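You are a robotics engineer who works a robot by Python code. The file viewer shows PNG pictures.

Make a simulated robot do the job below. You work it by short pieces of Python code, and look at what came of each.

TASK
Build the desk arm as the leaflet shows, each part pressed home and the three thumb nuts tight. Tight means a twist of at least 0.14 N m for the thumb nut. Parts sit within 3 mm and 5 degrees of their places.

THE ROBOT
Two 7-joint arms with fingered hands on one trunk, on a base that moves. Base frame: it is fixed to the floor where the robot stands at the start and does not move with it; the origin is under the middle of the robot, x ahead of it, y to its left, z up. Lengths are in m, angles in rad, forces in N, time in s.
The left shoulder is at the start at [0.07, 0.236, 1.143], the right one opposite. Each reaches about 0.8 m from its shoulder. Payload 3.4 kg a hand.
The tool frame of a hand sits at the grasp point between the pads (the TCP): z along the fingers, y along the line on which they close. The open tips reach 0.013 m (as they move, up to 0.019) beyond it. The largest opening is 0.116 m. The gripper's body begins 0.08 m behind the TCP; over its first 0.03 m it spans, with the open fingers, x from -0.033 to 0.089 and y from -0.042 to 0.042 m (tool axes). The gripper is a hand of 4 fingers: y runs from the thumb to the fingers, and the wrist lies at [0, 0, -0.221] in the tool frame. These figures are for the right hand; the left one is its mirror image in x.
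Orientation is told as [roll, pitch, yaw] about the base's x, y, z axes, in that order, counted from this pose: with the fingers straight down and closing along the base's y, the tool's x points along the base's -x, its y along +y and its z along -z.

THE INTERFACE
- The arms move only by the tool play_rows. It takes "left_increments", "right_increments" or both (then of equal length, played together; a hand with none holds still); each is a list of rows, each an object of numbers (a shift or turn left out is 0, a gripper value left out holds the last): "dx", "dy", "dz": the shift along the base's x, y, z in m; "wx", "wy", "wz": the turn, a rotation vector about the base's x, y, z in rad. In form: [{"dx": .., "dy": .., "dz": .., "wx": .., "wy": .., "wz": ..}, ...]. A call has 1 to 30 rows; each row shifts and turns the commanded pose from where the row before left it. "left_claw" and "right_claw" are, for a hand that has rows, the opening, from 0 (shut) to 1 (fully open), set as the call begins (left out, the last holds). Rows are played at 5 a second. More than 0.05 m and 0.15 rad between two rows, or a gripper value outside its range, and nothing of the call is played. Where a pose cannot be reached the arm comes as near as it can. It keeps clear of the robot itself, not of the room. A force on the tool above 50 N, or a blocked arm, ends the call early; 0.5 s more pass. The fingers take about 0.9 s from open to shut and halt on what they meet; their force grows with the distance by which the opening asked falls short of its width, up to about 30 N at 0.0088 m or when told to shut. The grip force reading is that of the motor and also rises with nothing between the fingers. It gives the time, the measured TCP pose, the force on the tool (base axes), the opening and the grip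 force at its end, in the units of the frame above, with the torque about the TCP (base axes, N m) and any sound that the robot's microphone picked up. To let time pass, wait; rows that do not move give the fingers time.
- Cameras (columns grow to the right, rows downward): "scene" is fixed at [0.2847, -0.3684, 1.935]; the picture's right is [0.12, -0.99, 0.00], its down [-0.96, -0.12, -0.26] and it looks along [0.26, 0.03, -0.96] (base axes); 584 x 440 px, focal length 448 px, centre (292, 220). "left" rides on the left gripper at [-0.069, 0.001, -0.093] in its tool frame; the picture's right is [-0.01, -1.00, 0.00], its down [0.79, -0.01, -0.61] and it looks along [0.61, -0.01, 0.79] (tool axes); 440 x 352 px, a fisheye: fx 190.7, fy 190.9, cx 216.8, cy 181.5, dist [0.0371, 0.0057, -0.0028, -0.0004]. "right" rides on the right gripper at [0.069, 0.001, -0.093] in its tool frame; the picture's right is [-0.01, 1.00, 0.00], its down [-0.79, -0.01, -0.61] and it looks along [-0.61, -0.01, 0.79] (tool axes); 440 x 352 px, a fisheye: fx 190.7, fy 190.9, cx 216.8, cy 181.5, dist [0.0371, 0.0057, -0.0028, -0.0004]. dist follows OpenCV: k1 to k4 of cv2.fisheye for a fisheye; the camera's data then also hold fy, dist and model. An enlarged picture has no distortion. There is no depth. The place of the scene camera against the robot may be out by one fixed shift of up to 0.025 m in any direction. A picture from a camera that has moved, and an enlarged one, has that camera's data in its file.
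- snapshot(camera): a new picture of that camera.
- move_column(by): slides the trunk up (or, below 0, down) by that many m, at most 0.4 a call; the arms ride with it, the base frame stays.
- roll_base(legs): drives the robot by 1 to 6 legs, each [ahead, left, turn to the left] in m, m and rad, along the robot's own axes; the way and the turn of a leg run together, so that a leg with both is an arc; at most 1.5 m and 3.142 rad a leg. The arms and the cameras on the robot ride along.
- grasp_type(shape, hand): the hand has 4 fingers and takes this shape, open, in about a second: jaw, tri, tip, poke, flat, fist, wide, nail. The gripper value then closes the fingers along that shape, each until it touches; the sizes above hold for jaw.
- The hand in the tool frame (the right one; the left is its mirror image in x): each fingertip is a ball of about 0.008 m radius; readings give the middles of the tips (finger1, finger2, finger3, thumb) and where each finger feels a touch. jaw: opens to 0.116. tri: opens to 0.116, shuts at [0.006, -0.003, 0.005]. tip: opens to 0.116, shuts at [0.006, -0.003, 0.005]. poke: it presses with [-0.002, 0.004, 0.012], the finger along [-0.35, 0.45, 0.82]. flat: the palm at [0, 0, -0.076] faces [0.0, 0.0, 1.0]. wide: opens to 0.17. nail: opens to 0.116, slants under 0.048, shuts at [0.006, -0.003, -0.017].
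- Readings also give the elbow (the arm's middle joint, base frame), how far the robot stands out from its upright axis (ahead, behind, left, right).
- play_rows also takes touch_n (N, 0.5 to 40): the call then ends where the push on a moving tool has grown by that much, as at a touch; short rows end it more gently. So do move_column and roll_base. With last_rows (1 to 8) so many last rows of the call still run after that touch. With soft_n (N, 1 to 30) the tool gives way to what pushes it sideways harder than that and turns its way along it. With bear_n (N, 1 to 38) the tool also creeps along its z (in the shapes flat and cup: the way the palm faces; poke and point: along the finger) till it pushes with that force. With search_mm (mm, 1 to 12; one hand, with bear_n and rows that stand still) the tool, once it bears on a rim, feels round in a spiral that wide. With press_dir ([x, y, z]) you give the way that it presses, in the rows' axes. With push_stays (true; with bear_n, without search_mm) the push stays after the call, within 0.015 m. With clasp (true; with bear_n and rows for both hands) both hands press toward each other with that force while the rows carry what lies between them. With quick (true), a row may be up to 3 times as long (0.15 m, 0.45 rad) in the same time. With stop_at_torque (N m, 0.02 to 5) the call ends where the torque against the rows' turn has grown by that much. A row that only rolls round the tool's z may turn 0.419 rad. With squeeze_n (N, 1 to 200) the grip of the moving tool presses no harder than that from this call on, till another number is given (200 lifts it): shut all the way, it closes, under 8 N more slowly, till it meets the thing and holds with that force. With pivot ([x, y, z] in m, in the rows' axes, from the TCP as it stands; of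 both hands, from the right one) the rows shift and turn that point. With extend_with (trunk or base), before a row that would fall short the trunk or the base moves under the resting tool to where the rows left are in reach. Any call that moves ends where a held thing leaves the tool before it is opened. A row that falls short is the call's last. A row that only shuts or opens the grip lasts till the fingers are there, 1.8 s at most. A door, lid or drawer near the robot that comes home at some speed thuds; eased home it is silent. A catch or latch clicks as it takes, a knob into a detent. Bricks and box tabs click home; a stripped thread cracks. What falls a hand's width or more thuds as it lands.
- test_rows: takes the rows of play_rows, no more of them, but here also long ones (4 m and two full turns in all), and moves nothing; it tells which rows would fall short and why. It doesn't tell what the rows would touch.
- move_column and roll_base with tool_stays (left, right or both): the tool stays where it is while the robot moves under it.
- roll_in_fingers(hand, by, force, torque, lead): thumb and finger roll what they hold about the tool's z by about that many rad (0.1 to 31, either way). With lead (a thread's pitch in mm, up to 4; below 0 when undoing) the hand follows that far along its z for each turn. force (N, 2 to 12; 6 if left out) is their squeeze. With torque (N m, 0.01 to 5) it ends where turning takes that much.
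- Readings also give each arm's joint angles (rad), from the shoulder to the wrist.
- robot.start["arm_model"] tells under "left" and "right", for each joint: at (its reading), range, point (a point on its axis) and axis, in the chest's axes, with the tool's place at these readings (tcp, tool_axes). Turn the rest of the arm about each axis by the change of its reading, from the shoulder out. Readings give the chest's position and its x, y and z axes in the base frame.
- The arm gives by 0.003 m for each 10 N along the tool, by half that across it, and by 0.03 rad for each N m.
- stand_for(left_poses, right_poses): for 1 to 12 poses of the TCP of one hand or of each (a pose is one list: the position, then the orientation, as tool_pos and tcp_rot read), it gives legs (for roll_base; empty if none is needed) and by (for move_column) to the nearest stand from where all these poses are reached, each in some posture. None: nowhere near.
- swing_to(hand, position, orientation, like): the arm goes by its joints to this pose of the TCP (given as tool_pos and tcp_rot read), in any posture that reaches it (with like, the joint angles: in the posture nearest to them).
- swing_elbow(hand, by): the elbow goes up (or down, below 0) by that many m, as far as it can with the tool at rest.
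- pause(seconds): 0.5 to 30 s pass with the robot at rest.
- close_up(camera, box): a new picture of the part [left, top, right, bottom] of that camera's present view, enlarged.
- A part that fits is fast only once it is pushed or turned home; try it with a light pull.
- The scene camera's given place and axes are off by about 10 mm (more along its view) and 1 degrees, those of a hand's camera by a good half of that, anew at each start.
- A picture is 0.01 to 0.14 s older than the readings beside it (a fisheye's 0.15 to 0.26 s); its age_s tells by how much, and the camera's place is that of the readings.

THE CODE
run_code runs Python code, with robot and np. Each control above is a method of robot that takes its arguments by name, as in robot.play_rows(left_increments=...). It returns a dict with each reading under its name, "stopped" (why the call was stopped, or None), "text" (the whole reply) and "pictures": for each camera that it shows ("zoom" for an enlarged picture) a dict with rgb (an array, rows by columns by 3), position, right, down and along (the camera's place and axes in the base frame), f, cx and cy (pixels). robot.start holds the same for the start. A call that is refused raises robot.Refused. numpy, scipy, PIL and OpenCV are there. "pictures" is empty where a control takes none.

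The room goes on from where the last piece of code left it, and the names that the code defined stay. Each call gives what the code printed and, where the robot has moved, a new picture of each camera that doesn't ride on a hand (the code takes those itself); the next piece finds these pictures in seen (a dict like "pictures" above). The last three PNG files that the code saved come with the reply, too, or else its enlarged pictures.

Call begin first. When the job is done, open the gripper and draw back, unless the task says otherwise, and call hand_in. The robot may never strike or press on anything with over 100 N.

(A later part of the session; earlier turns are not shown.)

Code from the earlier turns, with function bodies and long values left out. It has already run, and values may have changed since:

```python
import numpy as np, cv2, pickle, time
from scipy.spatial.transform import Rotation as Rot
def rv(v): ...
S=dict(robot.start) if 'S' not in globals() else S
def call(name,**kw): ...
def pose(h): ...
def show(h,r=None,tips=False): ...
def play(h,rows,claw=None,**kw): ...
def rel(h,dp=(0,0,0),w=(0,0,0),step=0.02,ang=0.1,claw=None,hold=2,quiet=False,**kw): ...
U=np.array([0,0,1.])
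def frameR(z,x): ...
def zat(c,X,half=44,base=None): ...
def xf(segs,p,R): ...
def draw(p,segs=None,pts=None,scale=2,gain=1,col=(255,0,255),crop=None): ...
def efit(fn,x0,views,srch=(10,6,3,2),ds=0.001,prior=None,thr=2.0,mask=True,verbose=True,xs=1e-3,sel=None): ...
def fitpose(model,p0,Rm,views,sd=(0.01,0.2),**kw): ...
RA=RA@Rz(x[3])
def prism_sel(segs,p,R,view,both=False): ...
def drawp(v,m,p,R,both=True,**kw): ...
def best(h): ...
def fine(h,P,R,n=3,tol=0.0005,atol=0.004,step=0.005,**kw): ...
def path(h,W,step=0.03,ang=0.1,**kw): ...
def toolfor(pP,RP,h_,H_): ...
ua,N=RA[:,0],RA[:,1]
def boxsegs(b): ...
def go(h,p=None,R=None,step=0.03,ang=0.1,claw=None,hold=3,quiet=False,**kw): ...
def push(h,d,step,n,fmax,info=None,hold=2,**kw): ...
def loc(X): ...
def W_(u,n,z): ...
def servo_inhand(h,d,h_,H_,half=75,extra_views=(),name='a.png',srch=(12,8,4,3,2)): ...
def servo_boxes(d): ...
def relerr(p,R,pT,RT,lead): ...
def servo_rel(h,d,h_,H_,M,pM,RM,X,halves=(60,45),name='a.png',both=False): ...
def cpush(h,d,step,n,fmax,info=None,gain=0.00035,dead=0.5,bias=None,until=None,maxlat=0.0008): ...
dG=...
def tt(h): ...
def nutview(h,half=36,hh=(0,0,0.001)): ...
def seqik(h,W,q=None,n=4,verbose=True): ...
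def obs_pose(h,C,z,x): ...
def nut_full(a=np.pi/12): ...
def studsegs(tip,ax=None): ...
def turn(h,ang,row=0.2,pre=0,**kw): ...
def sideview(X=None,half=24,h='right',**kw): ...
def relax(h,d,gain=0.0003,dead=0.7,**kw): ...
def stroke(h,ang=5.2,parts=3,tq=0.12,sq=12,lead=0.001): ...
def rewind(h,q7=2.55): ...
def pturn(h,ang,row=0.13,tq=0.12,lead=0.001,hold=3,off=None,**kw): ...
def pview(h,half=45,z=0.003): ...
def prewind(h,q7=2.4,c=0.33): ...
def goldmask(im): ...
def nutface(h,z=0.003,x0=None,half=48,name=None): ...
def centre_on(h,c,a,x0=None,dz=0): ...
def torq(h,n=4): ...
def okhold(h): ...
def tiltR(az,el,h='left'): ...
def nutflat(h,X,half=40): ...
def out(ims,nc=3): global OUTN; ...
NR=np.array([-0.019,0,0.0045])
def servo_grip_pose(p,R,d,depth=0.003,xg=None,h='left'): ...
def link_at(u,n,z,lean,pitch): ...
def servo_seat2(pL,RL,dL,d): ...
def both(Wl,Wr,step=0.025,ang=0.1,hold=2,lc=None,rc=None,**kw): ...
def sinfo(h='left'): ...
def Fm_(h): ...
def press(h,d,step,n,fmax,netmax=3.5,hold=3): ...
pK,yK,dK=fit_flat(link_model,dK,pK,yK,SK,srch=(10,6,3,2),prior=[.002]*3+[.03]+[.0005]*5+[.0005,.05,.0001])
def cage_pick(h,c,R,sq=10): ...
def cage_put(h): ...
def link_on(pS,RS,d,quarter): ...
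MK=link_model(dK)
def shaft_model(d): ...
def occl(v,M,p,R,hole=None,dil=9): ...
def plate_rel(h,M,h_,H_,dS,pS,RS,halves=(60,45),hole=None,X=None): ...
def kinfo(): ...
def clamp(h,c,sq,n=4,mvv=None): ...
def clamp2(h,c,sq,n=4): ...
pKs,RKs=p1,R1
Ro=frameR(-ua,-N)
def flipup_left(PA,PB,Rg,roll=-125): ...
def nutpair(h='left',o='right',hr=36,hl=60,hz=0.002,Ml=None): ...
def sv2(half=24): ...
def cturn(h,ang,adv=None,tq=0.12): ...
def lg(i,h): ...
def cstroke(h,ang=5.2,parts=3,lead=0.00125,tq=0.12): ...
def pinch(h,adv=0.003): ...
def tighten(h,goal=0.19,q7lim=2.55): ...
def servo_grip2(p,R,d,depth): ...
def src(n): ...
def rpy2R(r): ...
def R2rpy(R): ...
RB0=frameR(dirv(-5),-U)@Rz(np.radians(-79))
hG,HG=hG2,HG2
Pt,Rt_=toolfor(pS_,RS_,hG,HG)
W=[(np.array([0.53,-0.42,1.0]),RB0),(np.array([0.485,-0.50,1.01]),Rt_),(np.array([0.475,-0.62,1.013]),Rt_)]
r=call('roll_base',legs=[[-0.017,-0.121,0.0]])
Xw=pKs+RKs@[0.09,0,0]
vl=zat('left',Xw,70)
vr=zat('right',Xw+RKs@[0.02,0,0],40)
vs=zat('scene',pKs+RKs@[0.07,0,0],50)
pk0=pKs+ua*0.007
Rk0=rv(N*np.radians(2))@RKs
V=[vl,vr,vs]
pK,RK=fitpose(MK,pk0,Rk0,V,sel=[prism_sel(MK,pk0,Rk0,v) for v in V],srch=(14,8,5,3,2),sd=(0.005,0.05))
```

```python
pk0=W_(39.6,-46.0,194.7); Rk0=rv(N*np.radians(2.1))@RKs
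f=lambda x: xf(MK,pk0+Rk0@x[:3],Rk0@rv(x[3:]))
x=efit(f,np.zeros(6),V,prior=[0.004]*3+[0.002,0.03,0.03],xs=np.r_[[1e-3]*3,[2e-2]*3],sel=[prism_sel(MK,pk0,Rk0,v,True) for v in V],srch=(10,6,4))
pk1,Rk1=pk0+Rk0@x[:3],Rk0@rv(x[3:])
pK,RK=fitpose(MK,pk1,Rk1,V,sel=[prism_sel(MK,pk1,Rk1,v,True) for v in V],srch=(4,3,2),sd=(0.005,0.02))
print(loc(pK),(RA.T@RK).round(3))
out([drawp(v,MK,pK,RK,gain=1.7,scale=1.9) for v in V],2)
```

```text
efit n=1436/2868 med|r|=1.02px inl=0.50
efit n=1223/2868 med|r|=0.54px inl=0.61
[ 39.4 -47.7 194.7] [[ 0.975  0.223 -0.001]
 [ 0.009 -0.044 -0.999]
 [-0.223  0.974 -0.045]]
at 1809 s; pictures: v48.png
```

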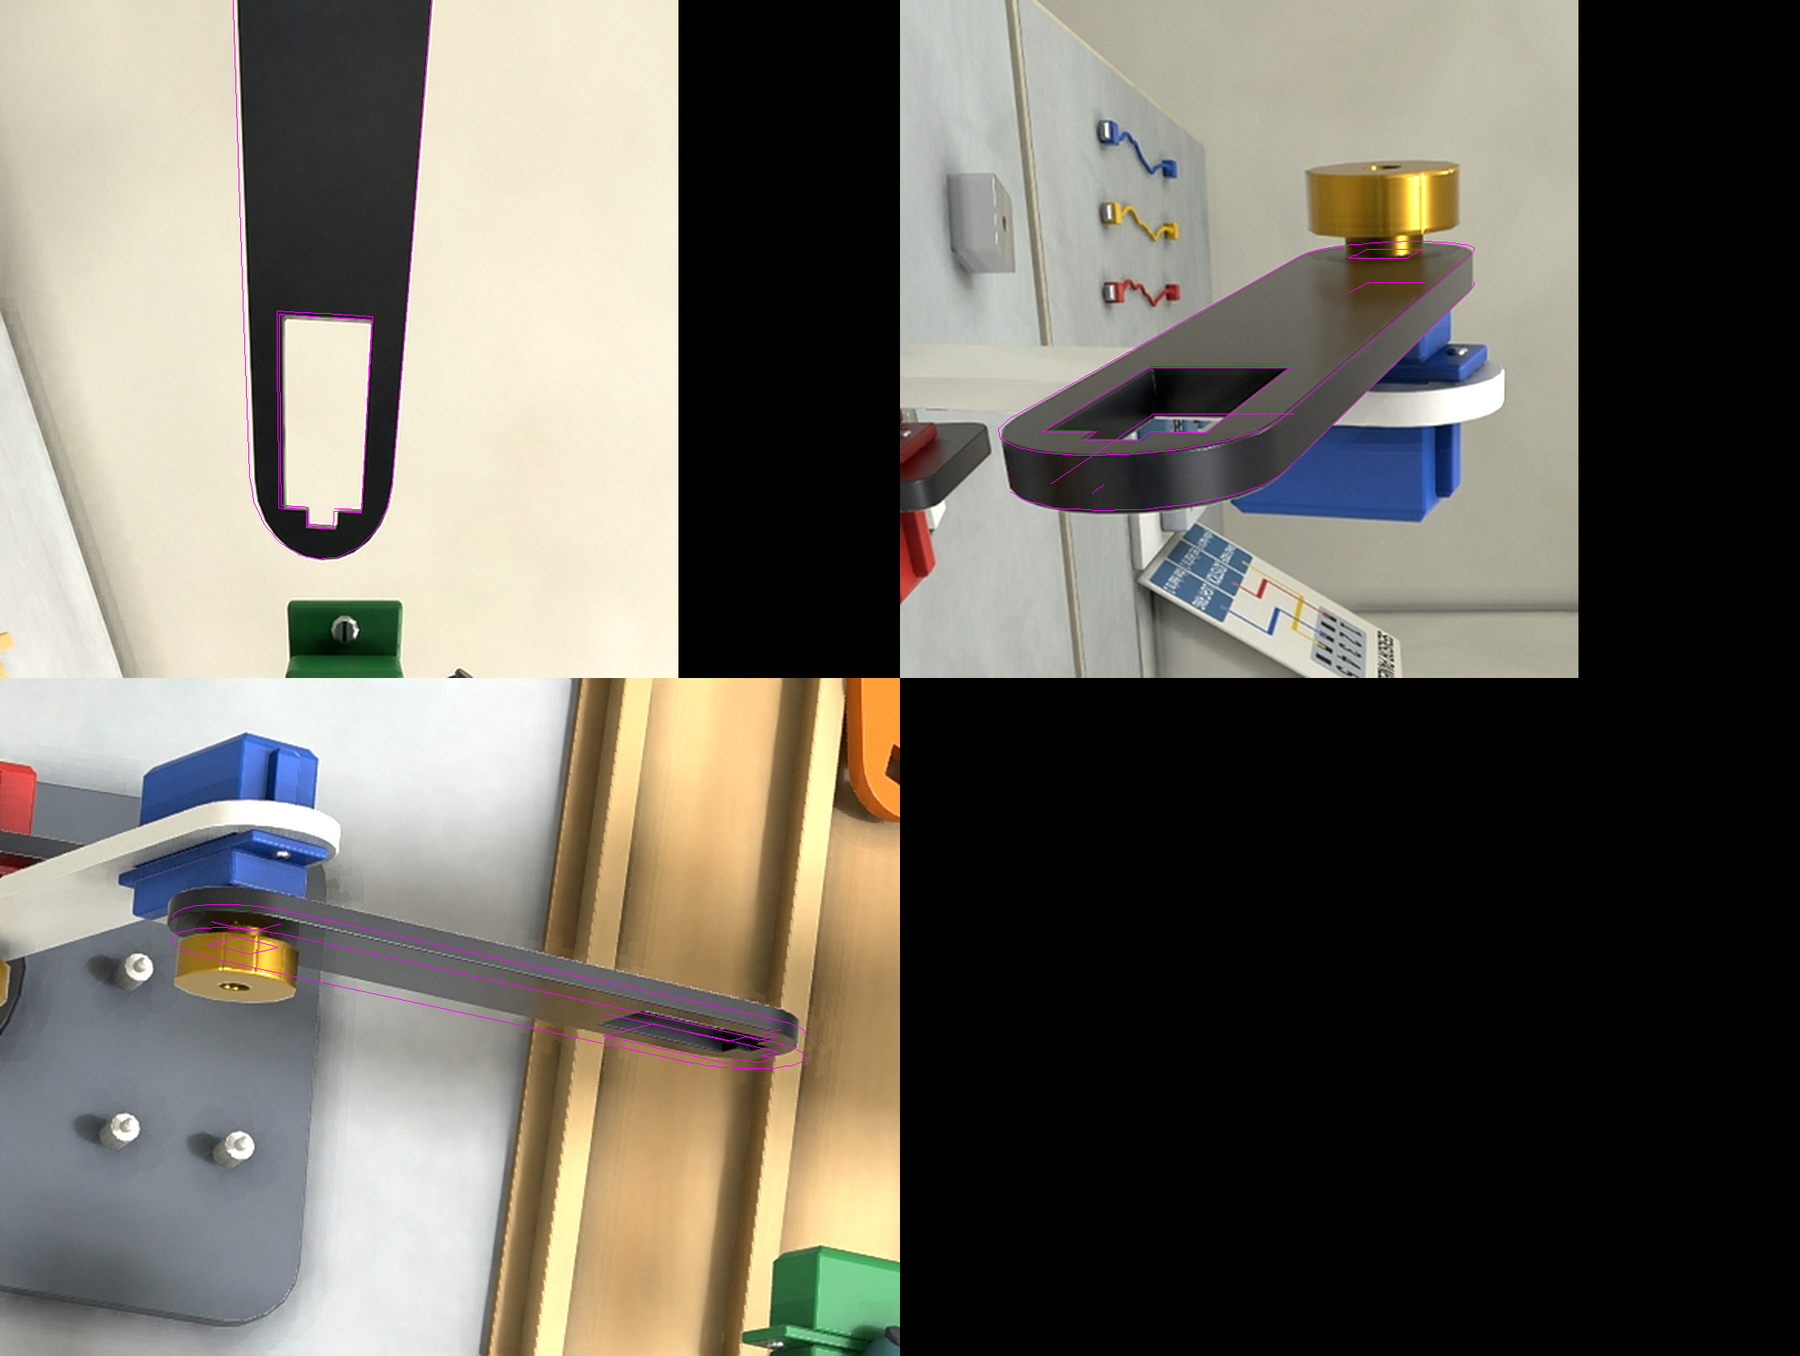

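```python
V2=V[:2]
pK,RK=fitpose(MK,pK,RK,V2,sel=[prism_sel(MK,pK,RK,V2[0],False),prism_sel(MK,pK,RK,V2[1],True)],srch=(5,3,2),sd=(0.005,0.02))
print(loc(pK),(RA.T@RK).round(3))
ims=[drawp(v,MK,pK,RK,gain=1.7,scale=1.3) for v in V2]
Rf=frameR(-RK[:,0],RK[:,2])
def forkpose(xl,gap): return pK+RK@[xl,0,-dK[7]-0.0073-gap]-Rf@[0.019,0,0.0045]
Pf=forkpose(0.113,0.010); print(loc(Pf))
r=path('right',[(forkpose(0.17,0.012),Rf)],claw=0.155)
r=path('right',[(Pf,Rf)],step=0.012,touch_n=3)
fine('right',Pf,Rf); print(tt('right'))
Xw=pK+RK@[0.115,0,0]
ims+=[drawp(zat('left',Xw,50),MK,pK,RK,gain=1.7,scale=1.3),drawp(zat('right',Xw,60),MK,pK,RK,gain=1.7,scale=1.3)]
out(ims,2)
```

```text
efit n=885/1912 med|r|=0.38px inl=0.75
[ 39.4 -47.7 194.7] [[ 0.975  0.223 -0.002]
 [ 0.008 -0.045 -0.999]
 [-0.223  0.974 -0.046]]
[154.   -5.  170.4]
right p=[0.5836, -0.8048, 0.9986] rpy=[1.798, -0.044, -0.048] F=[0.1, 0.2, 0.4] M=[0.04, 0.02, 0.0] w=0.0172 g=0.0
   q [0.983, 0.702, -1.374, 1.103, 0.059, 1.272, 1.047] elbow [0.3022, -1.101, 1.0684]
right p=[0.5805, -0.7492, 1.0148] rpy=[1.798, -0.044, -0.048] F=[0.3, -0.2, -0.7] M=[0.01, -0.03, 0.02] w=0.0172 g=0.1
   q [0.993, 0.649, -1.367, 1.208, 0.049, 1.114, 1.051] elbow [0.3108, -1.0864, 1.0658]
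fine err mm [-0.45 -0.39 -0.63] deg [-0.06 -0.   -0.02] F [-0.09, 0.22, 0.29]
w=0.0172 g=0.0 F=[-0.09, 0.22, 0.29] tips=[[18.9, 16.6, 5.2], [-18.9, 17.0, 4.1], [-18.8, -17.3, 4.9], [18.1, -17.1, 5.3]] touch=None
at 1816 s; pictures: scene, v49.png
```

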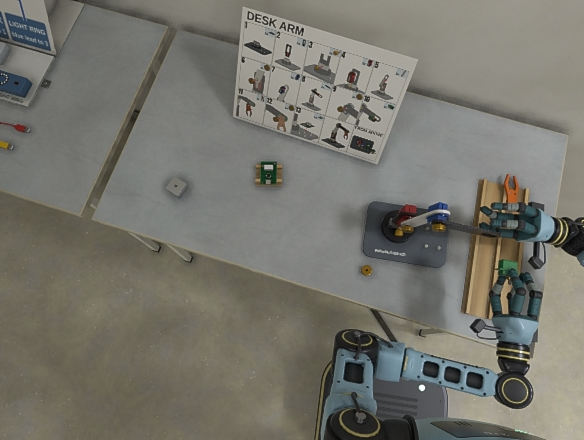

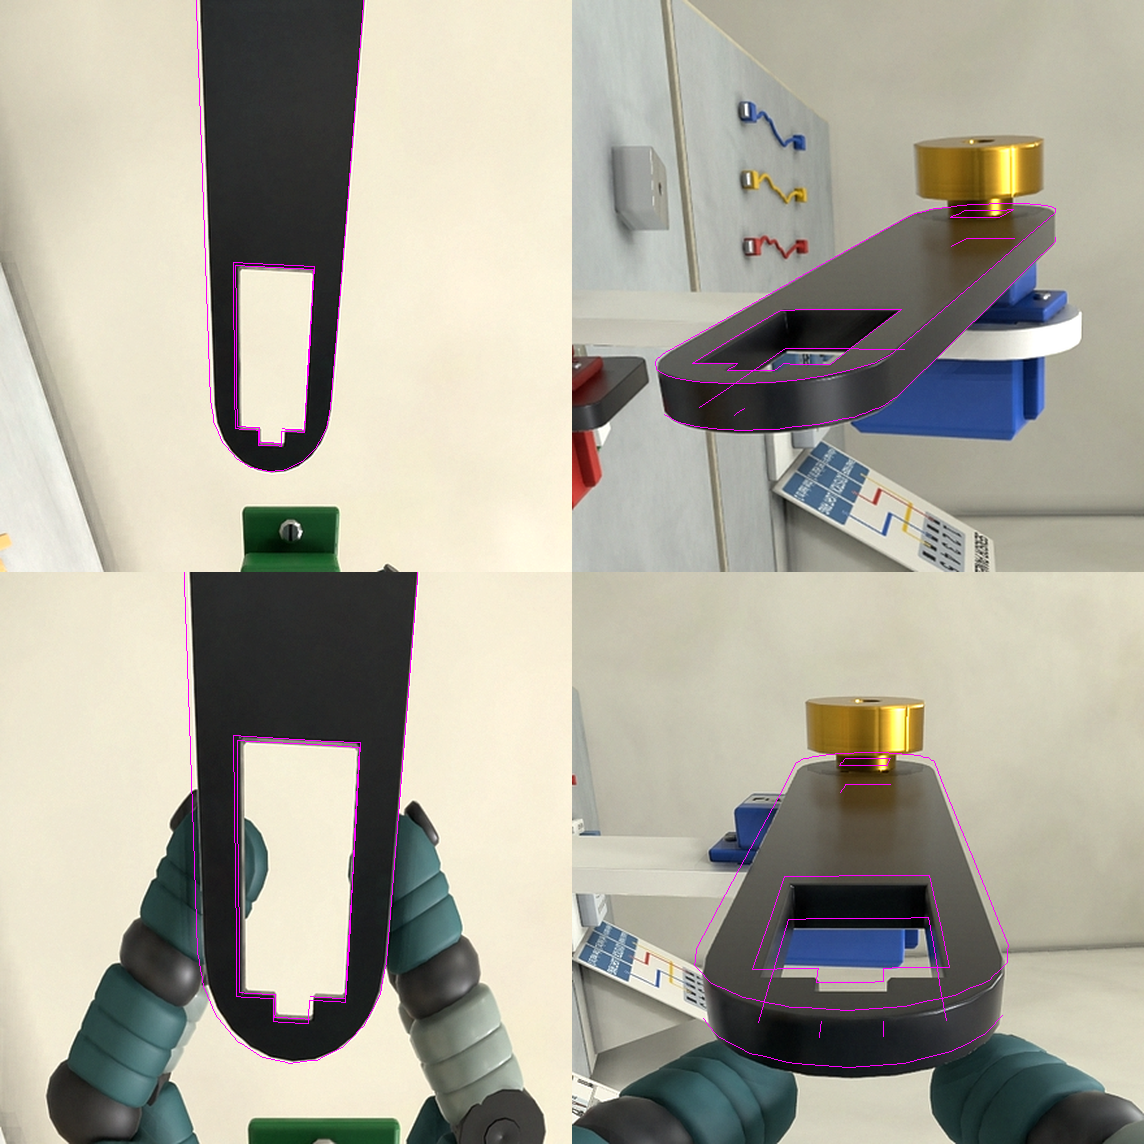

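```python
def linkfit(p,R,halves=(60,70),X=None,srch=(10,6,4,2),d=None):
    X=p+R@[0.11,0,0] if X is None else X
    V=[zat('left',X,halves[0]),zat('right',X,halves[1])]
    p,R=fitpose(MK,p,R,V,sel=[prism_sel(MK,p,R,V[0],False),prism_sel(MK,p,R,V[1],True)],srch=srch,sd=(0.005,0.02))
    print(loc(p),'window',loc(p+R@[0.115,0,0]),(RA.T@R).round(3).tolist())
    return p,R,V
pK,RK,V=linkfit(pK+N*0.001,RK)
ims=[drawp(v,MK,pK,RK,gain=1.7,scale=1.3) for v in V]
Rf=frameR(-RK[:,0],RK[:,2])
fine('right',forkpose(0.113,0.004),Rf,step=0.003)
push('right',RK[:,2],0.001,8,0.9,info=lambda:loc(best('right')[0]),hold=3)
print(tt('right'),loc(forkpose(0.113,0)))
Xw=pK+RK@[0.115,0,0]
ims+=[drawp(zat('left',Xw,50),MK,pK,RK,gain=1.7,scale=1.3),drawp(zat('right',Xw,60),MK,pK,RK,gain=1.7,scale=1.3)]
out(ims,2)
```

```text
efit n=677/1912 med|r|=0.39px inl=0.74
[ 39.3 -46.4 194.6] window [151.4 -44.4 169.2] [[0.975, 0.222, 0.008], [0.017, -0.039, -0.999], [-0.221, 0.974, -0.042]]
fine err mm [-0.7   0.79 -0.12] deg [0.23 0.16 0.04] F [0.09, 0.11, -0.11]
   0 [154.3  -9.7 170.1] F [0.2 0.  0. ] M [-0.03, -0.02, -0.03]
   1 [154.4  -9.7 171.1] F [-0.   0.2  0.2] M [0.0, 0.0, 0.01]
   2 [153.8 -11.3 170.8] F [-0.2 -0.1 -0. ] M [0.01, -0.02, 0.01]
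   3 [153.6 -12.5 170.5] F [-0.  -0.1  0.3] M [-0.02, -0.02, -0.01]
   4 [154.2 -14.  170.6] F [-0.2 -0.1  0.1] M [0.02, 0.0, 0.01]
   5 [152.4 -14.6 169.8] F [-0.3  0.2  0.3] M [-0.02, -0.01, 0.02]
   6 [153.7 -15.6 170.4] F [0.1 0.9 0.1] M [0.02, -0.01, -0.01]
   7 [154.4 -15.4 171.2] F [-0.4  0.8 -0.6] M [-0.02, 0.0, -0.03]
w=0.0179 g=0.1 F=[0.77, 0.32, -0.57] tips=[[18.9, 16.6, 5.2], [-18.9, 17.0, 4.1], [-18.8, -17.3, 4.9], [18.8, -16.9, 5.5]] touch=[None, None, None, [0.0259, -0.0166, 0.0058]] [153.6 -12.7 169.9]
at 1827 s; pictures: scene, v50.png
```

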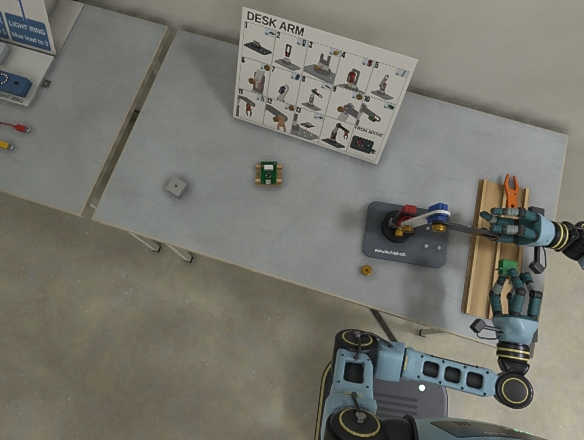

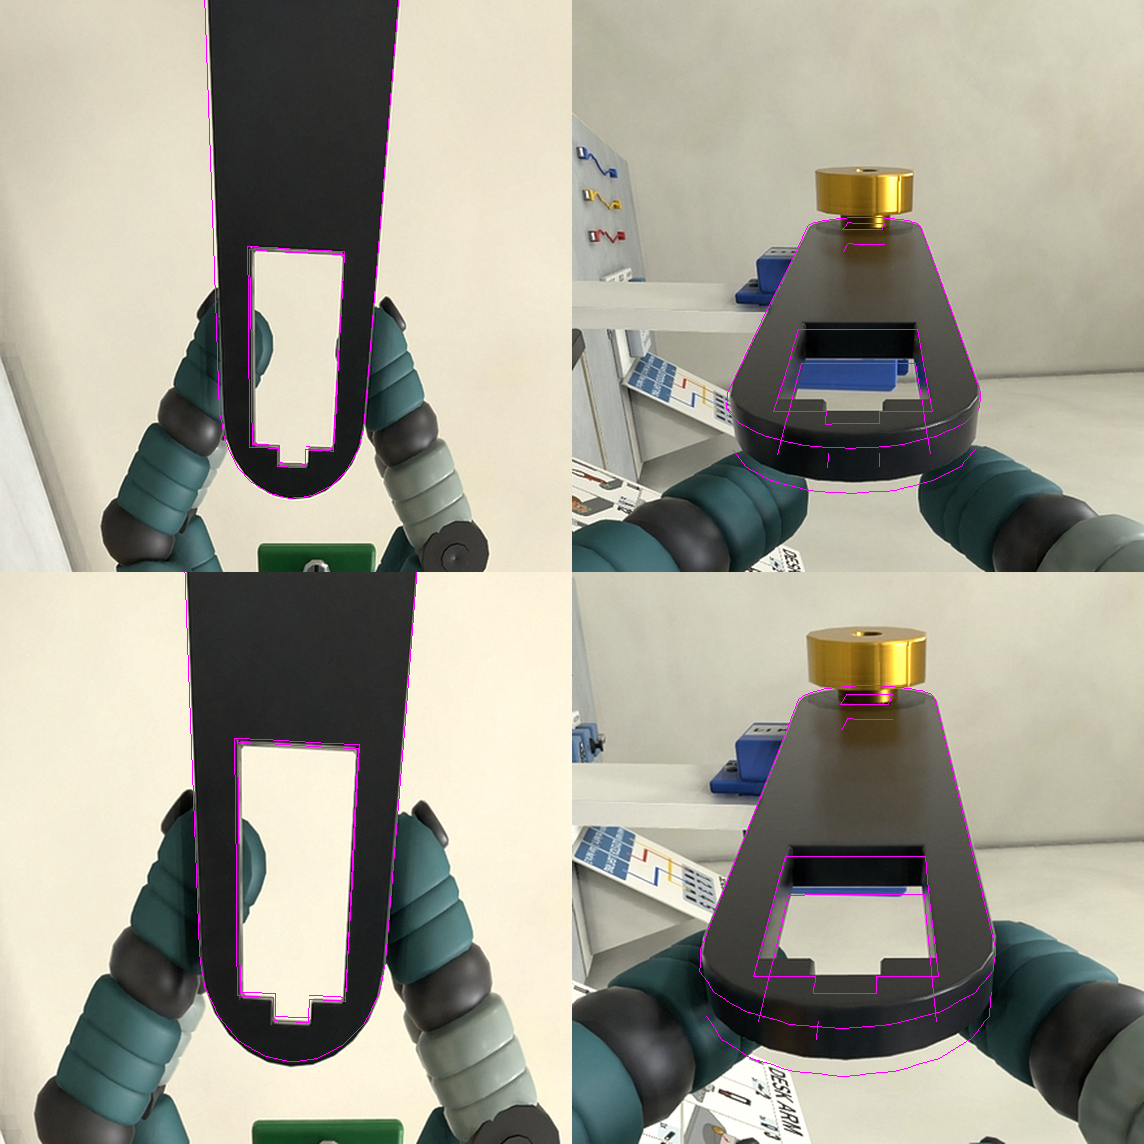

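```python
pK,RK,V=linkfit(pK-N*0.0015,rv(U*0.008)@RK if False else rv(-U*0.008)@RK,srch=(5,3,2))
ims=[drawp(v,MK,pK,RK,gain=1.7,scale=1.3) for v in V]
pSt,RSt=servo_seat2(pK,RK,dK,dG)
depthG=dG[3]-dG[4]-dG[5]; print('travel',depthG)
Pp,Rp_=toolfor(pSt+RSt[:,2]*(depthG+0.025),RSt,hG,HG); print(loc(Pp))
r=path('left',[(Pp,Rp_)],step=0.015)
hG,HG=servo_inhand('left',dG,hG,HG,name=None)
Pp,Rp_=toolfor(pSt+RSt[:,2]*(depthG+0.006),RSt,hG,HG)
go('left',Pp,Rp_,step=0.005,touch_n=2); fine('left',Pp,Rp_)
pn,Rn=servo_rel('left',dG,hG,HG,MK,pK,RK,pK+RK@[0.112,0,0.012],halves=(65,75),name='g3.png')
relerr(pn,Rn,pSt,RSt,[-0.006,0,-dG[3]])
out(ims,2)
```

```text
efit n=704/1912 med|r|=0.63px inl=0.67
[ 39.1 -46.2 194.7] window [151.1 -45.9 168.9] [[0.974, 0.225, -0.007], [0.003, -0.044, -0.999], [-0.225, 0.973, -0.044]]
travel 0.01913285245917467
[ 169.6 -101.3  162.7]
left p=[0.4864, -0.761, 1.0057] rpy=[-1.594, -0.221, 1.513] F=[-0.5, -0.7, -1.2] M=[0.0, -0.01, -0.04] w=0.0087 g=15.0
   q [0.538, 0.206, -1.497, 1.997, 2.11, 1.587, 1.126] elbow [0.2731, -0.4476, 0.9578]
efit n=139/730 med|r|=0.33px inl=0.68
in hand [-13.42   0.02  -0.49] [-0.57 -0.15 -0.04]
left at [0.5048, -0.762, 1.0032] err [0.7 0.5 2. ] [-0.2  0.1 -0.1] F [0.16, -0.2, -0.39] w 0.0087
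fine err mm [ 0.59  0.35 -0.51] deg [-0.06  0.08 -0.1 ] F [0.24, 0.12, -0.36]
reg [array([0.3, 1.2, 1.2]), array([-0.8,  0.7,  0.4])]
efit n=150/1460 med|r|=0.56px inl=0.71
offset mm [ -0.9  -27.75  -1.72] turn deg [0.85 0.32 0.71]
at 1833 s; pictures: scene, g3.png, v51.png
```

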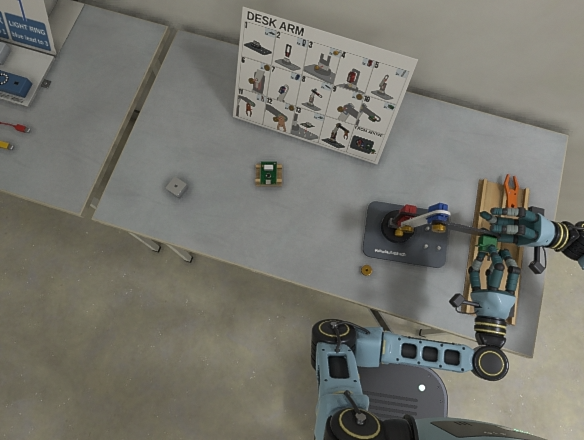

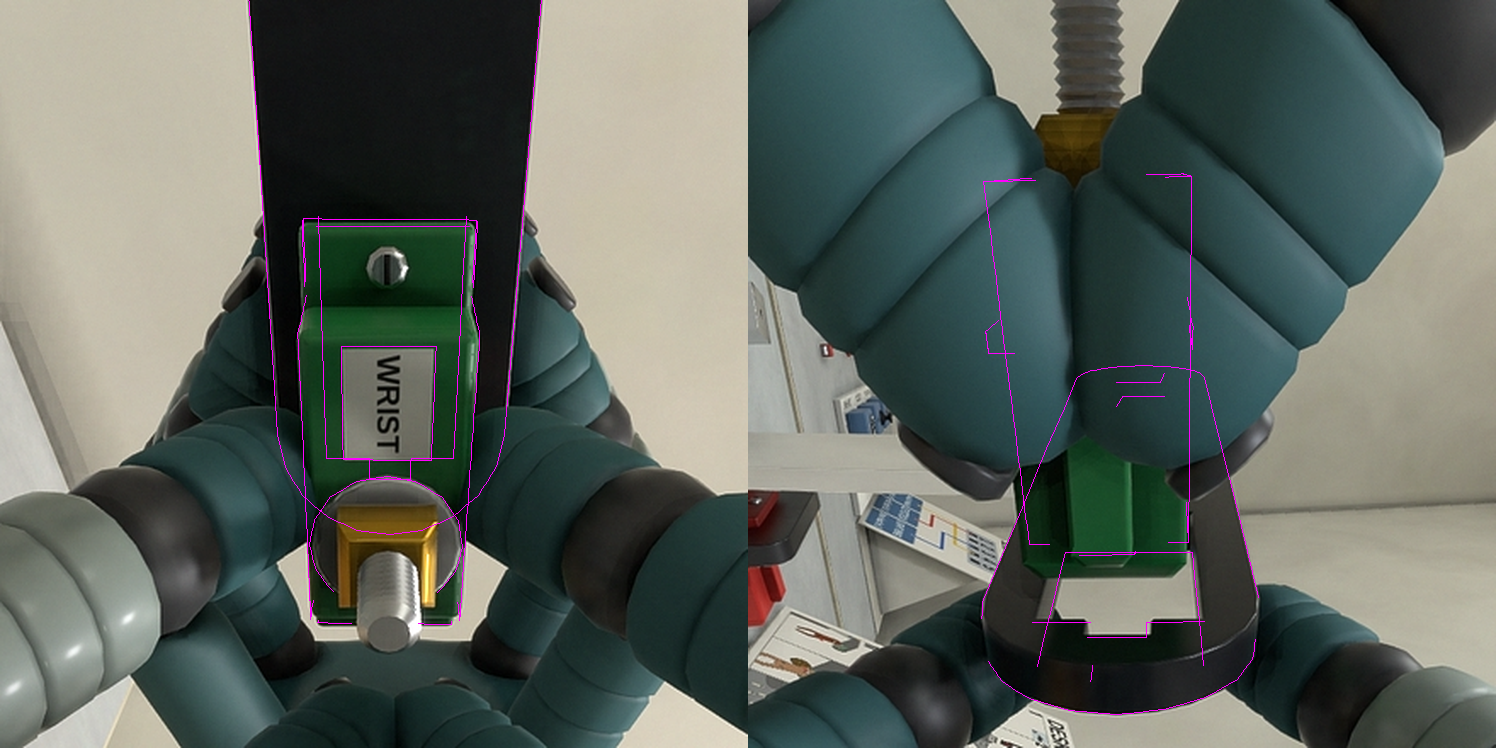

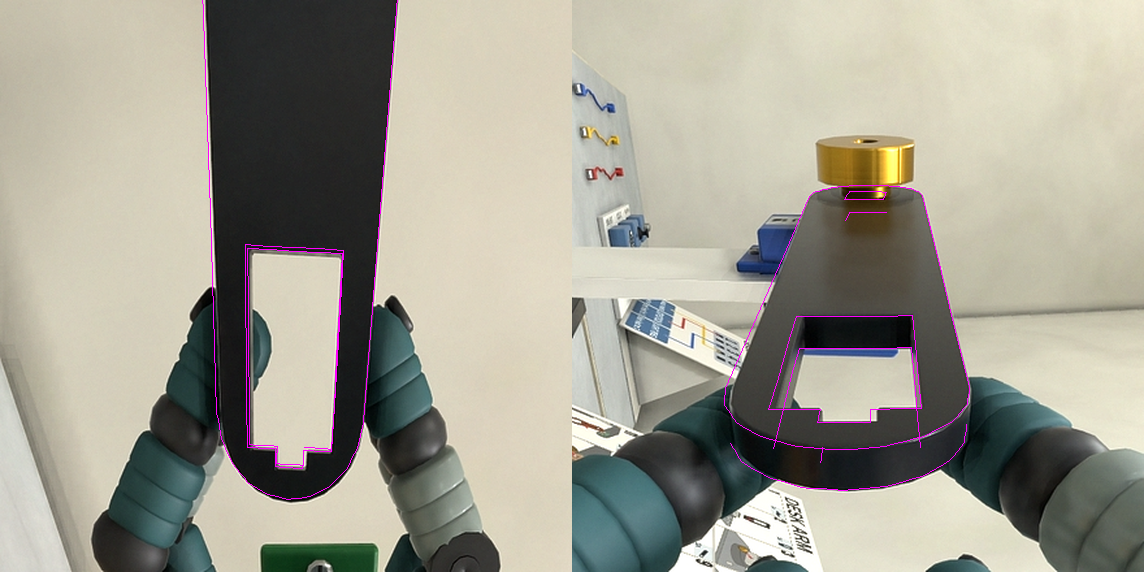

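```python
def servo_vs_link(halves=(65,45),name=None):
    tp,tR=best('left'); p,R=tp+tR@hG,tR@HG
    vl=zat('left',pK+RK@[0.112,0,0.012],halves[0]); vr=zat('right',pK+RK@[0.130,0,0.003],halves[1])
    bot=xf(boxsegs(servo_boxes(dG)[0]),p,R)
    e=RK.T@(p+R@[-0.006,0,-dG[3]]-pK)-(RK.T@(pSt+RSt@[-0.006,0,-dG[3]]-pK))*[1,1,0]
    print('bottom centre vs window (x,y,z) mm',(e*1000).round(2),'turn',np.degrees(Rot.from_matrix(RK.T@R).as_rotvec()).round(2))
    return [draw(v,np.concatenate([xf(MK[prism_sel(MK,pK,RK,v,True)],pK,RK),bot]),gain=1.7,scale=2) for v in (vl,vr)],vl,vr
ims,vl,vr=servo_vs_link(); out(ims,2)
```

```text
bottom centre vs window (x,y,z) mm [0.19 0.66 6.59] turn [ 0.06  0.12 -0.07]
at 1833 s; pictures: v52.png
```

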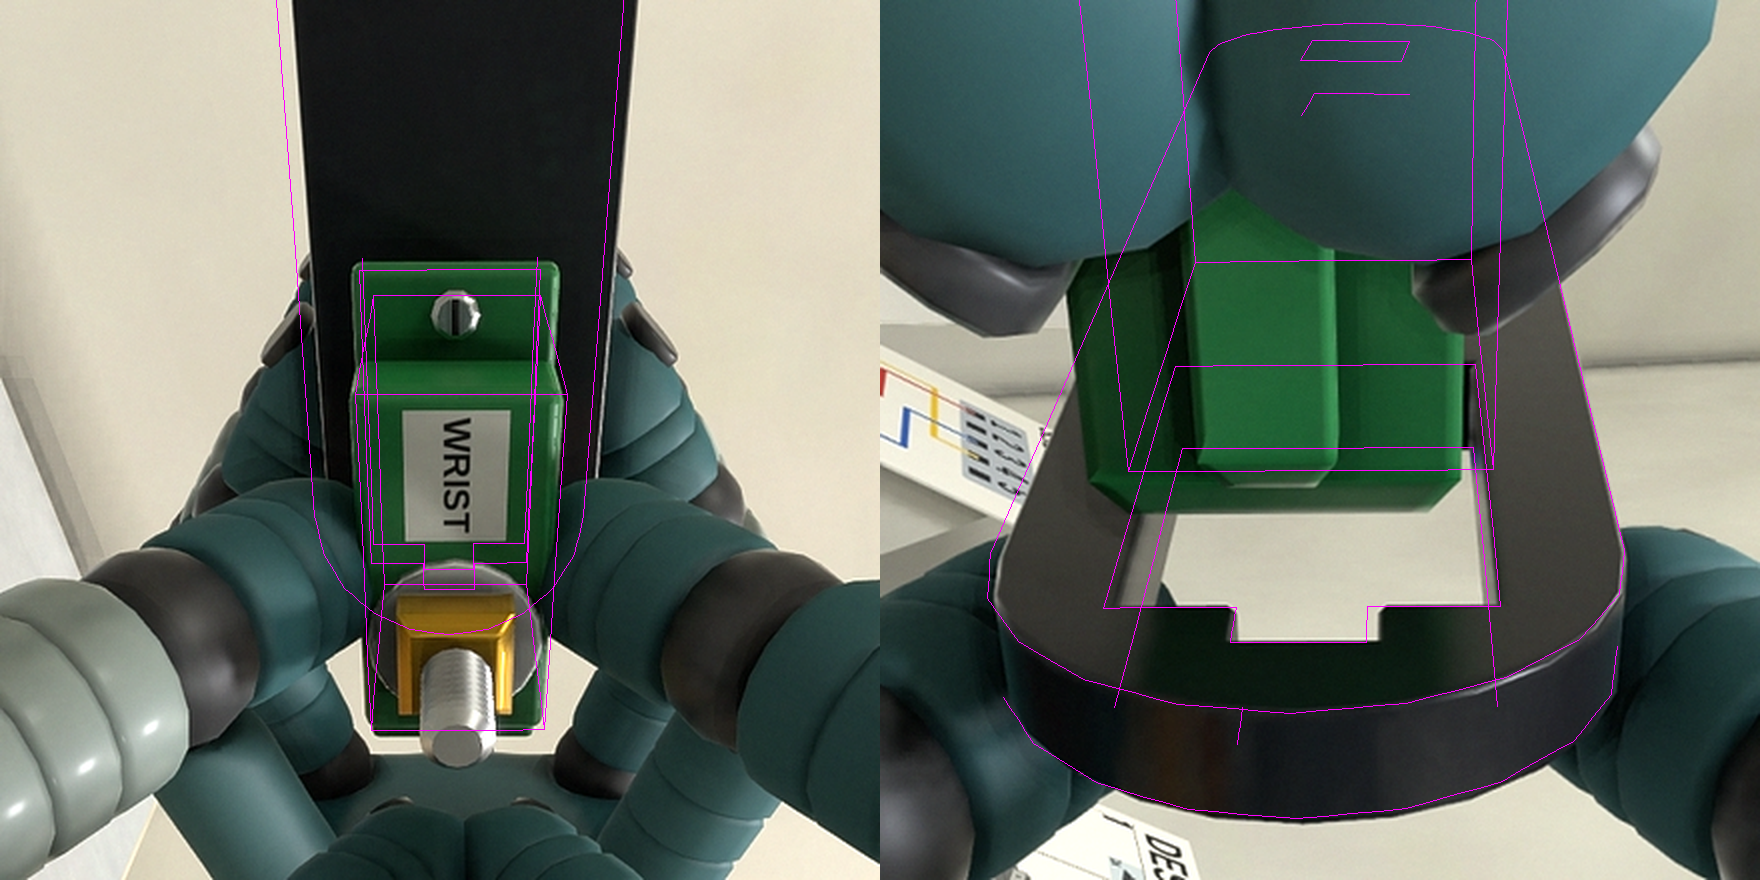

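```python
rel('left',RK[:,1]*0.0009-RK[:,2]*0.002,step=0.003,hold=3,quiet=True)
def ginfo():
    tp,tR=best('left'); p,R=tp+tR@hG,tR@HG
    return ((RK.T@(p-pSt))*1000).round(1)
cpush('left',-RK[:,2],0.0015,8,2.0,info=ginfo)
ims,vl,vr=servo_vs_link(); out(ims,2); print(tt('right'))
```

```text
0 [ 0.2  1.1 20.9] F [ 0.4 -0.  -0.1] M [-0.01 -0.06  0.  ]
   1 [ 0.   0.2 20.3] F [ 0.2 -0.4 -0.3] M [-0.02 -0.    0.01]
   2 [-0.5  0.5 19.3] F [ 0.1 -0.2 -0.2] M [-0.02  0.01  0.  ]
   3 [ 1.1  0.3 17. ] F [ 0.1 -0.2 -0.4] M [-0.02 -0.    0.  ]
   4 [ 0.1  1.2 14.5] F [ 0.4 -0.3 -0.5] M [-0.01  0.01  0.02]
   5 [ 0.4  0.1 13.9] F [ 0. -0. -0.] M [-0.04 -0.    0.01]
   6 [-0.5  0.6 10.6] F [-0.   0.1 -0.3] M [-0.01 -0.    0.01]
   7 [-0.   1.8 10.1] F [-0.3  0.  -0.3] M [ 0.02 -0.01  0.03]
bottom centre vs window (x,y,z) mm [-0.08  1.82 -9.  ] turn [ 0.04  0.11 -0.08]
w=0.0179 g=0.0 F=[1.12, 0.26, 0.2] tips=[[18.7, 17.0, 4.8], [-18.9, 17.0, 4.1], [-18.8, -17.3, 4.9], [18.8, -17.6, 3.9]] touch=[None, None, None, [0.0254, -0.0174, 0.0052]]
at 1845 s; pictures: scene, v53.png
```

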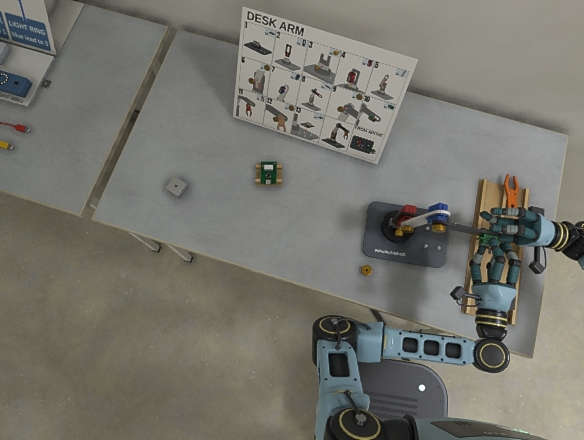

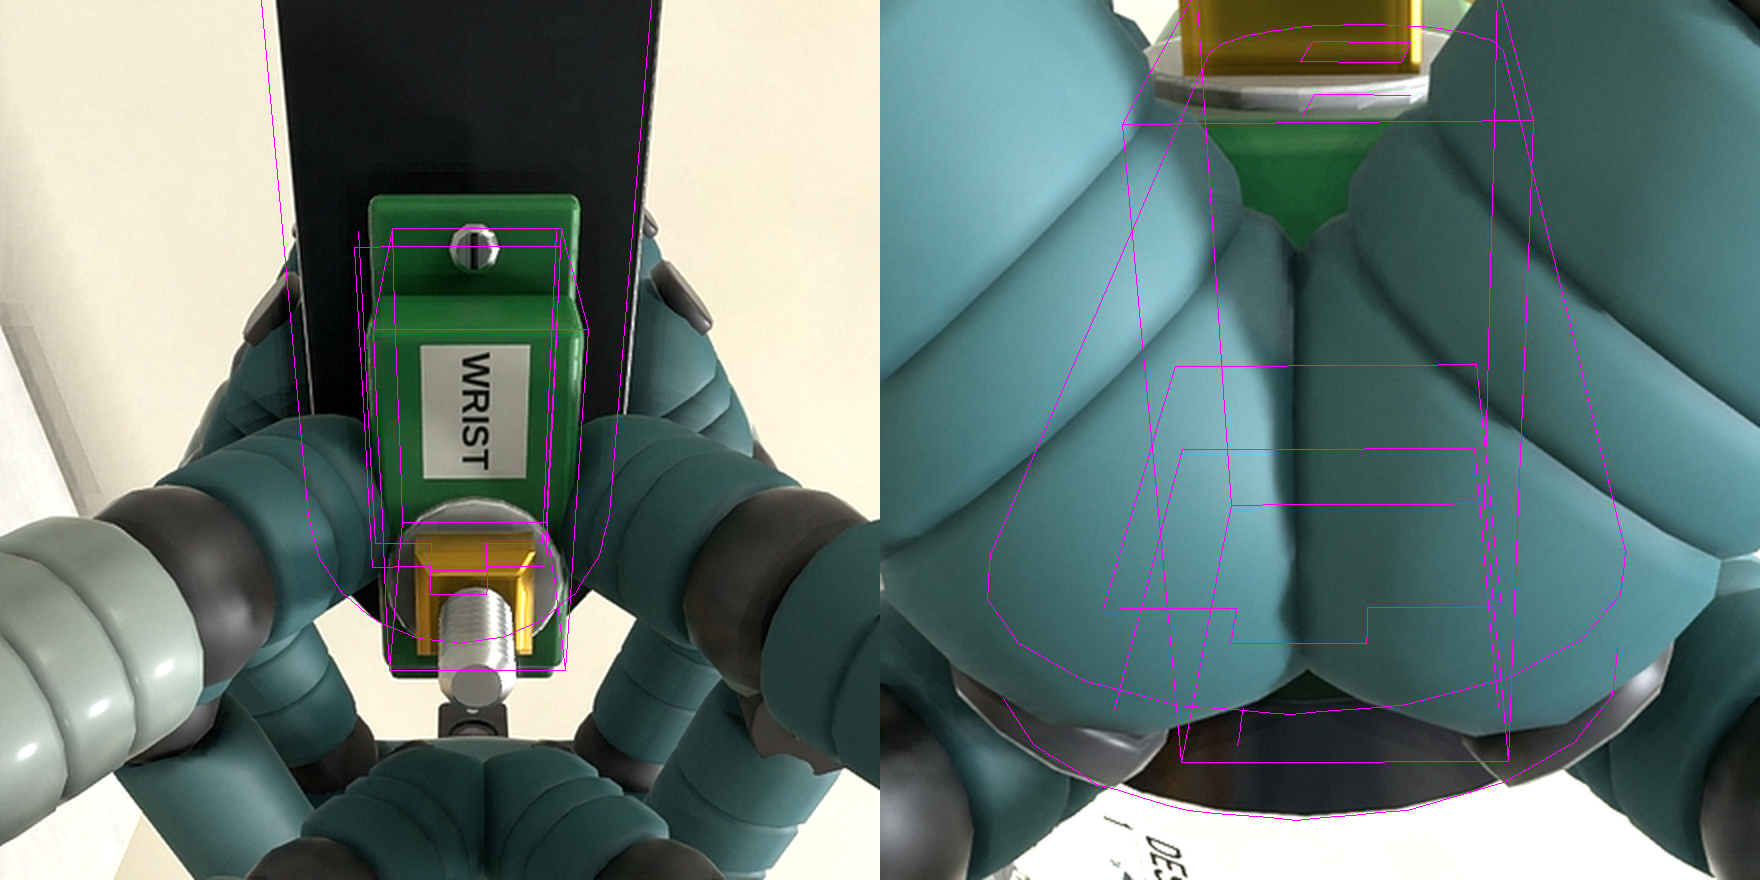

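```python
cpush('left',-RK[:,2],0.0015,7,2.0,info=ginfo)
print(tt('left')); print(tt('right'))
```

```text
0 [-0.2  1.8  9.2] F [ 0.1 -0.2 -0.2] M [-0.02 -0.04 -0.03]
   1 [0.6 0.4 8.2] F [ 0.1 -0.2 -0.6] M [ 0.01  0.   -0.01]
   2 [0.  0.7 7. ] F [ 0.1 -0.2 -0.1] M [ 0.01  0.03 -0.02]
   3 [0.2 1.7 5.4] F [ 0.1 -0.1 -0.6] M [-0.01 -0.03 -0.01]
   4 [1.1 0.7 3.9] F [ 0.7 -2.3 -0. ] M [-0.01 -0.02  0.05]
w=0.0088 g=15.0 F=[-2.33, -0.63, -0.05] tips=[[-18.7, 13.1, 4.3], [19.4, 4.4, 4.5], [18.9, -6.3, 4.5], [-19.2, -13.5, 4.2]] touch=[[-0.0193, 0.0094, 0.0056], None, None, [-0.0192, -0.0075, 0.0038]]
w=0.0176 g=0.1 F=[2.43, 0.59, 0.11] tips=[[18.9, 17.7, 5.3], [-18.9, 17.0, 4.1], [-18.8, -17.3, 4.9], [17.7, -17.6, 4.8]] touch=[[0.024, 0.0135, 0.0051], None, None, [0.0252, -0.0154, 0.0043]]
at 1852 s; pictures: scene
```

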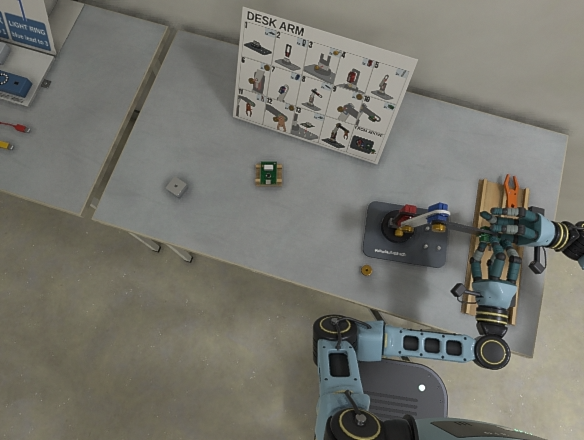

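```python
press('left',-RK[:,2],0.001,10,14)
print(ginfo()); print(tt('left')); print(tt('right'))
out([draw(zat('left',pK+RK@[0.112,0,0.01],65),gain=1.6,scale=1.6),draw(zat('scene',pK+RK@[0.115,0,0.0],22),gain=1.5,scale=1.6)],2)
```

```text
0 [170.1 -59.5 164.7] F [ 1.  -3.8 -0.1] other [-0.3  4.  -0.2]
   1 [170.9 -59.8 164.7] F [ 0.1 -6.  -0.4] other [0.1 5.4 0. ]
   2 [170.8 -59.3 164.7] F [ 1.  -6.8 -0.4] other [-0.6  6.2  0.4]
   3 [170.2 -58.  164.7] F [ 1.2 -8.7 -0.5] other [-0.7  8.6  0.4]
   4 [170.2 -57.9 164.7] F [ 0.8 -8.9 -0.9] other [-0.4  7.9  0.4]
   5 [171.6 -57.3 164.8] F [  0.8 -10.7  -0.9] other [-0.9 10.1  0.8]
   6 [171.  -56.9 164.1] F [  0.5 -12.7  -0.9] other [-0.3 12.   0.4]
   7 [171.2 -55.7 163.8] F [ -0.  -13.7   0.1] other [ 0.1 12.7  0.3]
   8 [170.8 -55.  163.8] F [  0.3 -16.3   0.4] other [-0.4 15.3  0.1]
[ 0.9 -0.  -1.5]
w=0.0095 g=15.5 F=[-16.29, 0.48, 0.42] tips=[[-19.2, 13.2, 3.1], [19.4, 4.4, 4.5], [18.9, -6.3, 4.5], [-20.0, -14.0, 3.9]] touch=[[-0.0197, 0.0106, 0.0077], None, None, [-0.0194, -0.0101, 0.0046]]
w=0.0169 g=0.1 F=[15.33, -0.28, 0.12] tips=[[19.2, 17.7, 4.6], [-18.9, 17.0, 4.1], [-18.8, -17.3, 4.9], [19.5, -17.0, 5.4]] touch=[[0.0238, 0.0142, 0.0027], None, None, [0.0241, -0.0152, 0.0049]]
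at 1863 s; pictures: scene, v54.png
```

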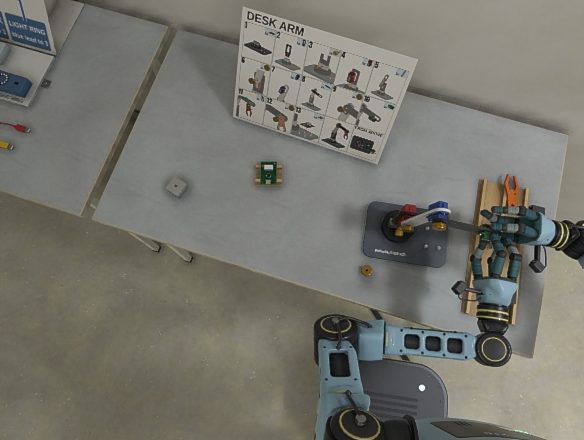

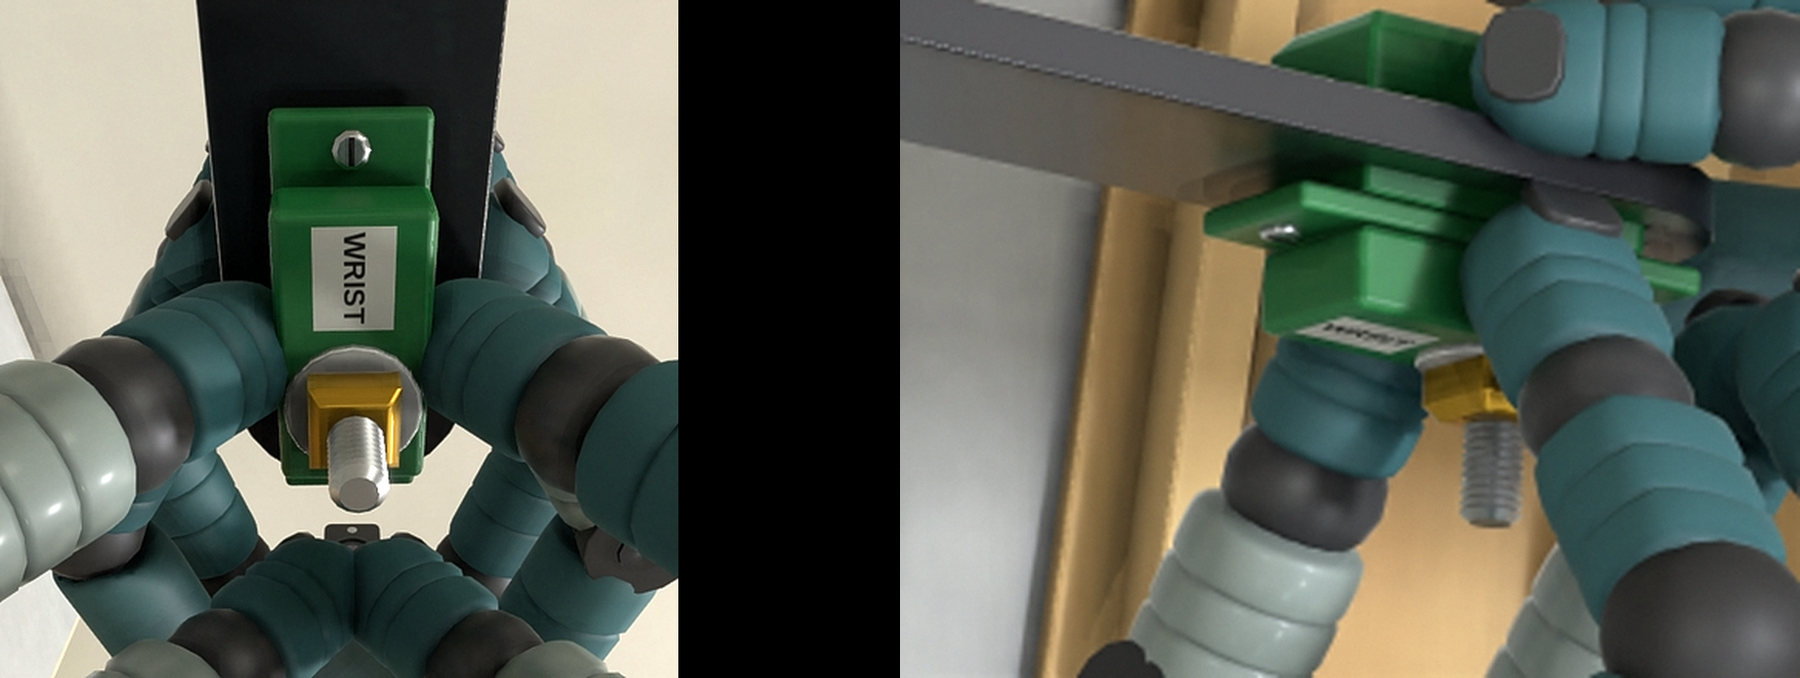

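```python
press('left',RK[:,2],0.002,3,30)
r=play('left',[{}]*5,0.24); print(tt('left'))
tp,tR=best('left')
Ppush=pSt+RSt@[-0.0150,0,0.003+0.0075+0.004]-tR@NR
rel('left',RK[:,2]*np.dot(Ppush-tp,RK[:,2]),step=0.004,quiet=True)
go('left',Ppush,tR,step=0.004,quiet=True)
r=play('left',[{}]*6,0.0,squeeze_n=12); fine('left',Ppush+RK[:,1]*0.0009,tR); print(tt('left'))
out([draw(zat('left',pK+RK@[0.112,0,0.01],65),gain=1.6,scale=1.6),draw(zat('scene',pK+RK@[0.115,0,0.0],22),gain=1.5,scale=1.6)],2)
```

```text
0 [171.1 -56.7 164.3] F [  0.3 -12.8   0.1] other [-0.5 11.8  0.1]
   1 [170.7 -58.1 165. ] F [ 0.4 -8.7 -0.1] other [-0.5  8.3 -0.2]
   2 [170.5 -59.2 164.2] F [ 0.3 -6.2  0.4] other [-0.1  5.9 -0. ]
w=0.0272 g=0.1 F=[-2.15, -0.02, 0.42] tips=[[-18.9, 21.7, 4.9], [18.6, 22.5, 5.6], [18.6, -22.3, 5.3], [-17.5, -22.2, 5.7]] touch=[None, None, None, [-0.0163, -0.0199, 0.0119]]
fine err mm [ 0.83  0.49 -0.02] deg [-0.01 -0.02 -0.01] F [-0.39, -0.09, 0.26]
w=0.0001 g=11.6 F=[-0.39, -0.09, 0.26] tips=[[-19.1, 5.2, 3.7], [18.4, 4.8, 4.3], [19.9, -4.5, 5.0], [-18.1, -6.0, 4.3]] touch=None
at 1877 s; pictures: scene, v55.png
```

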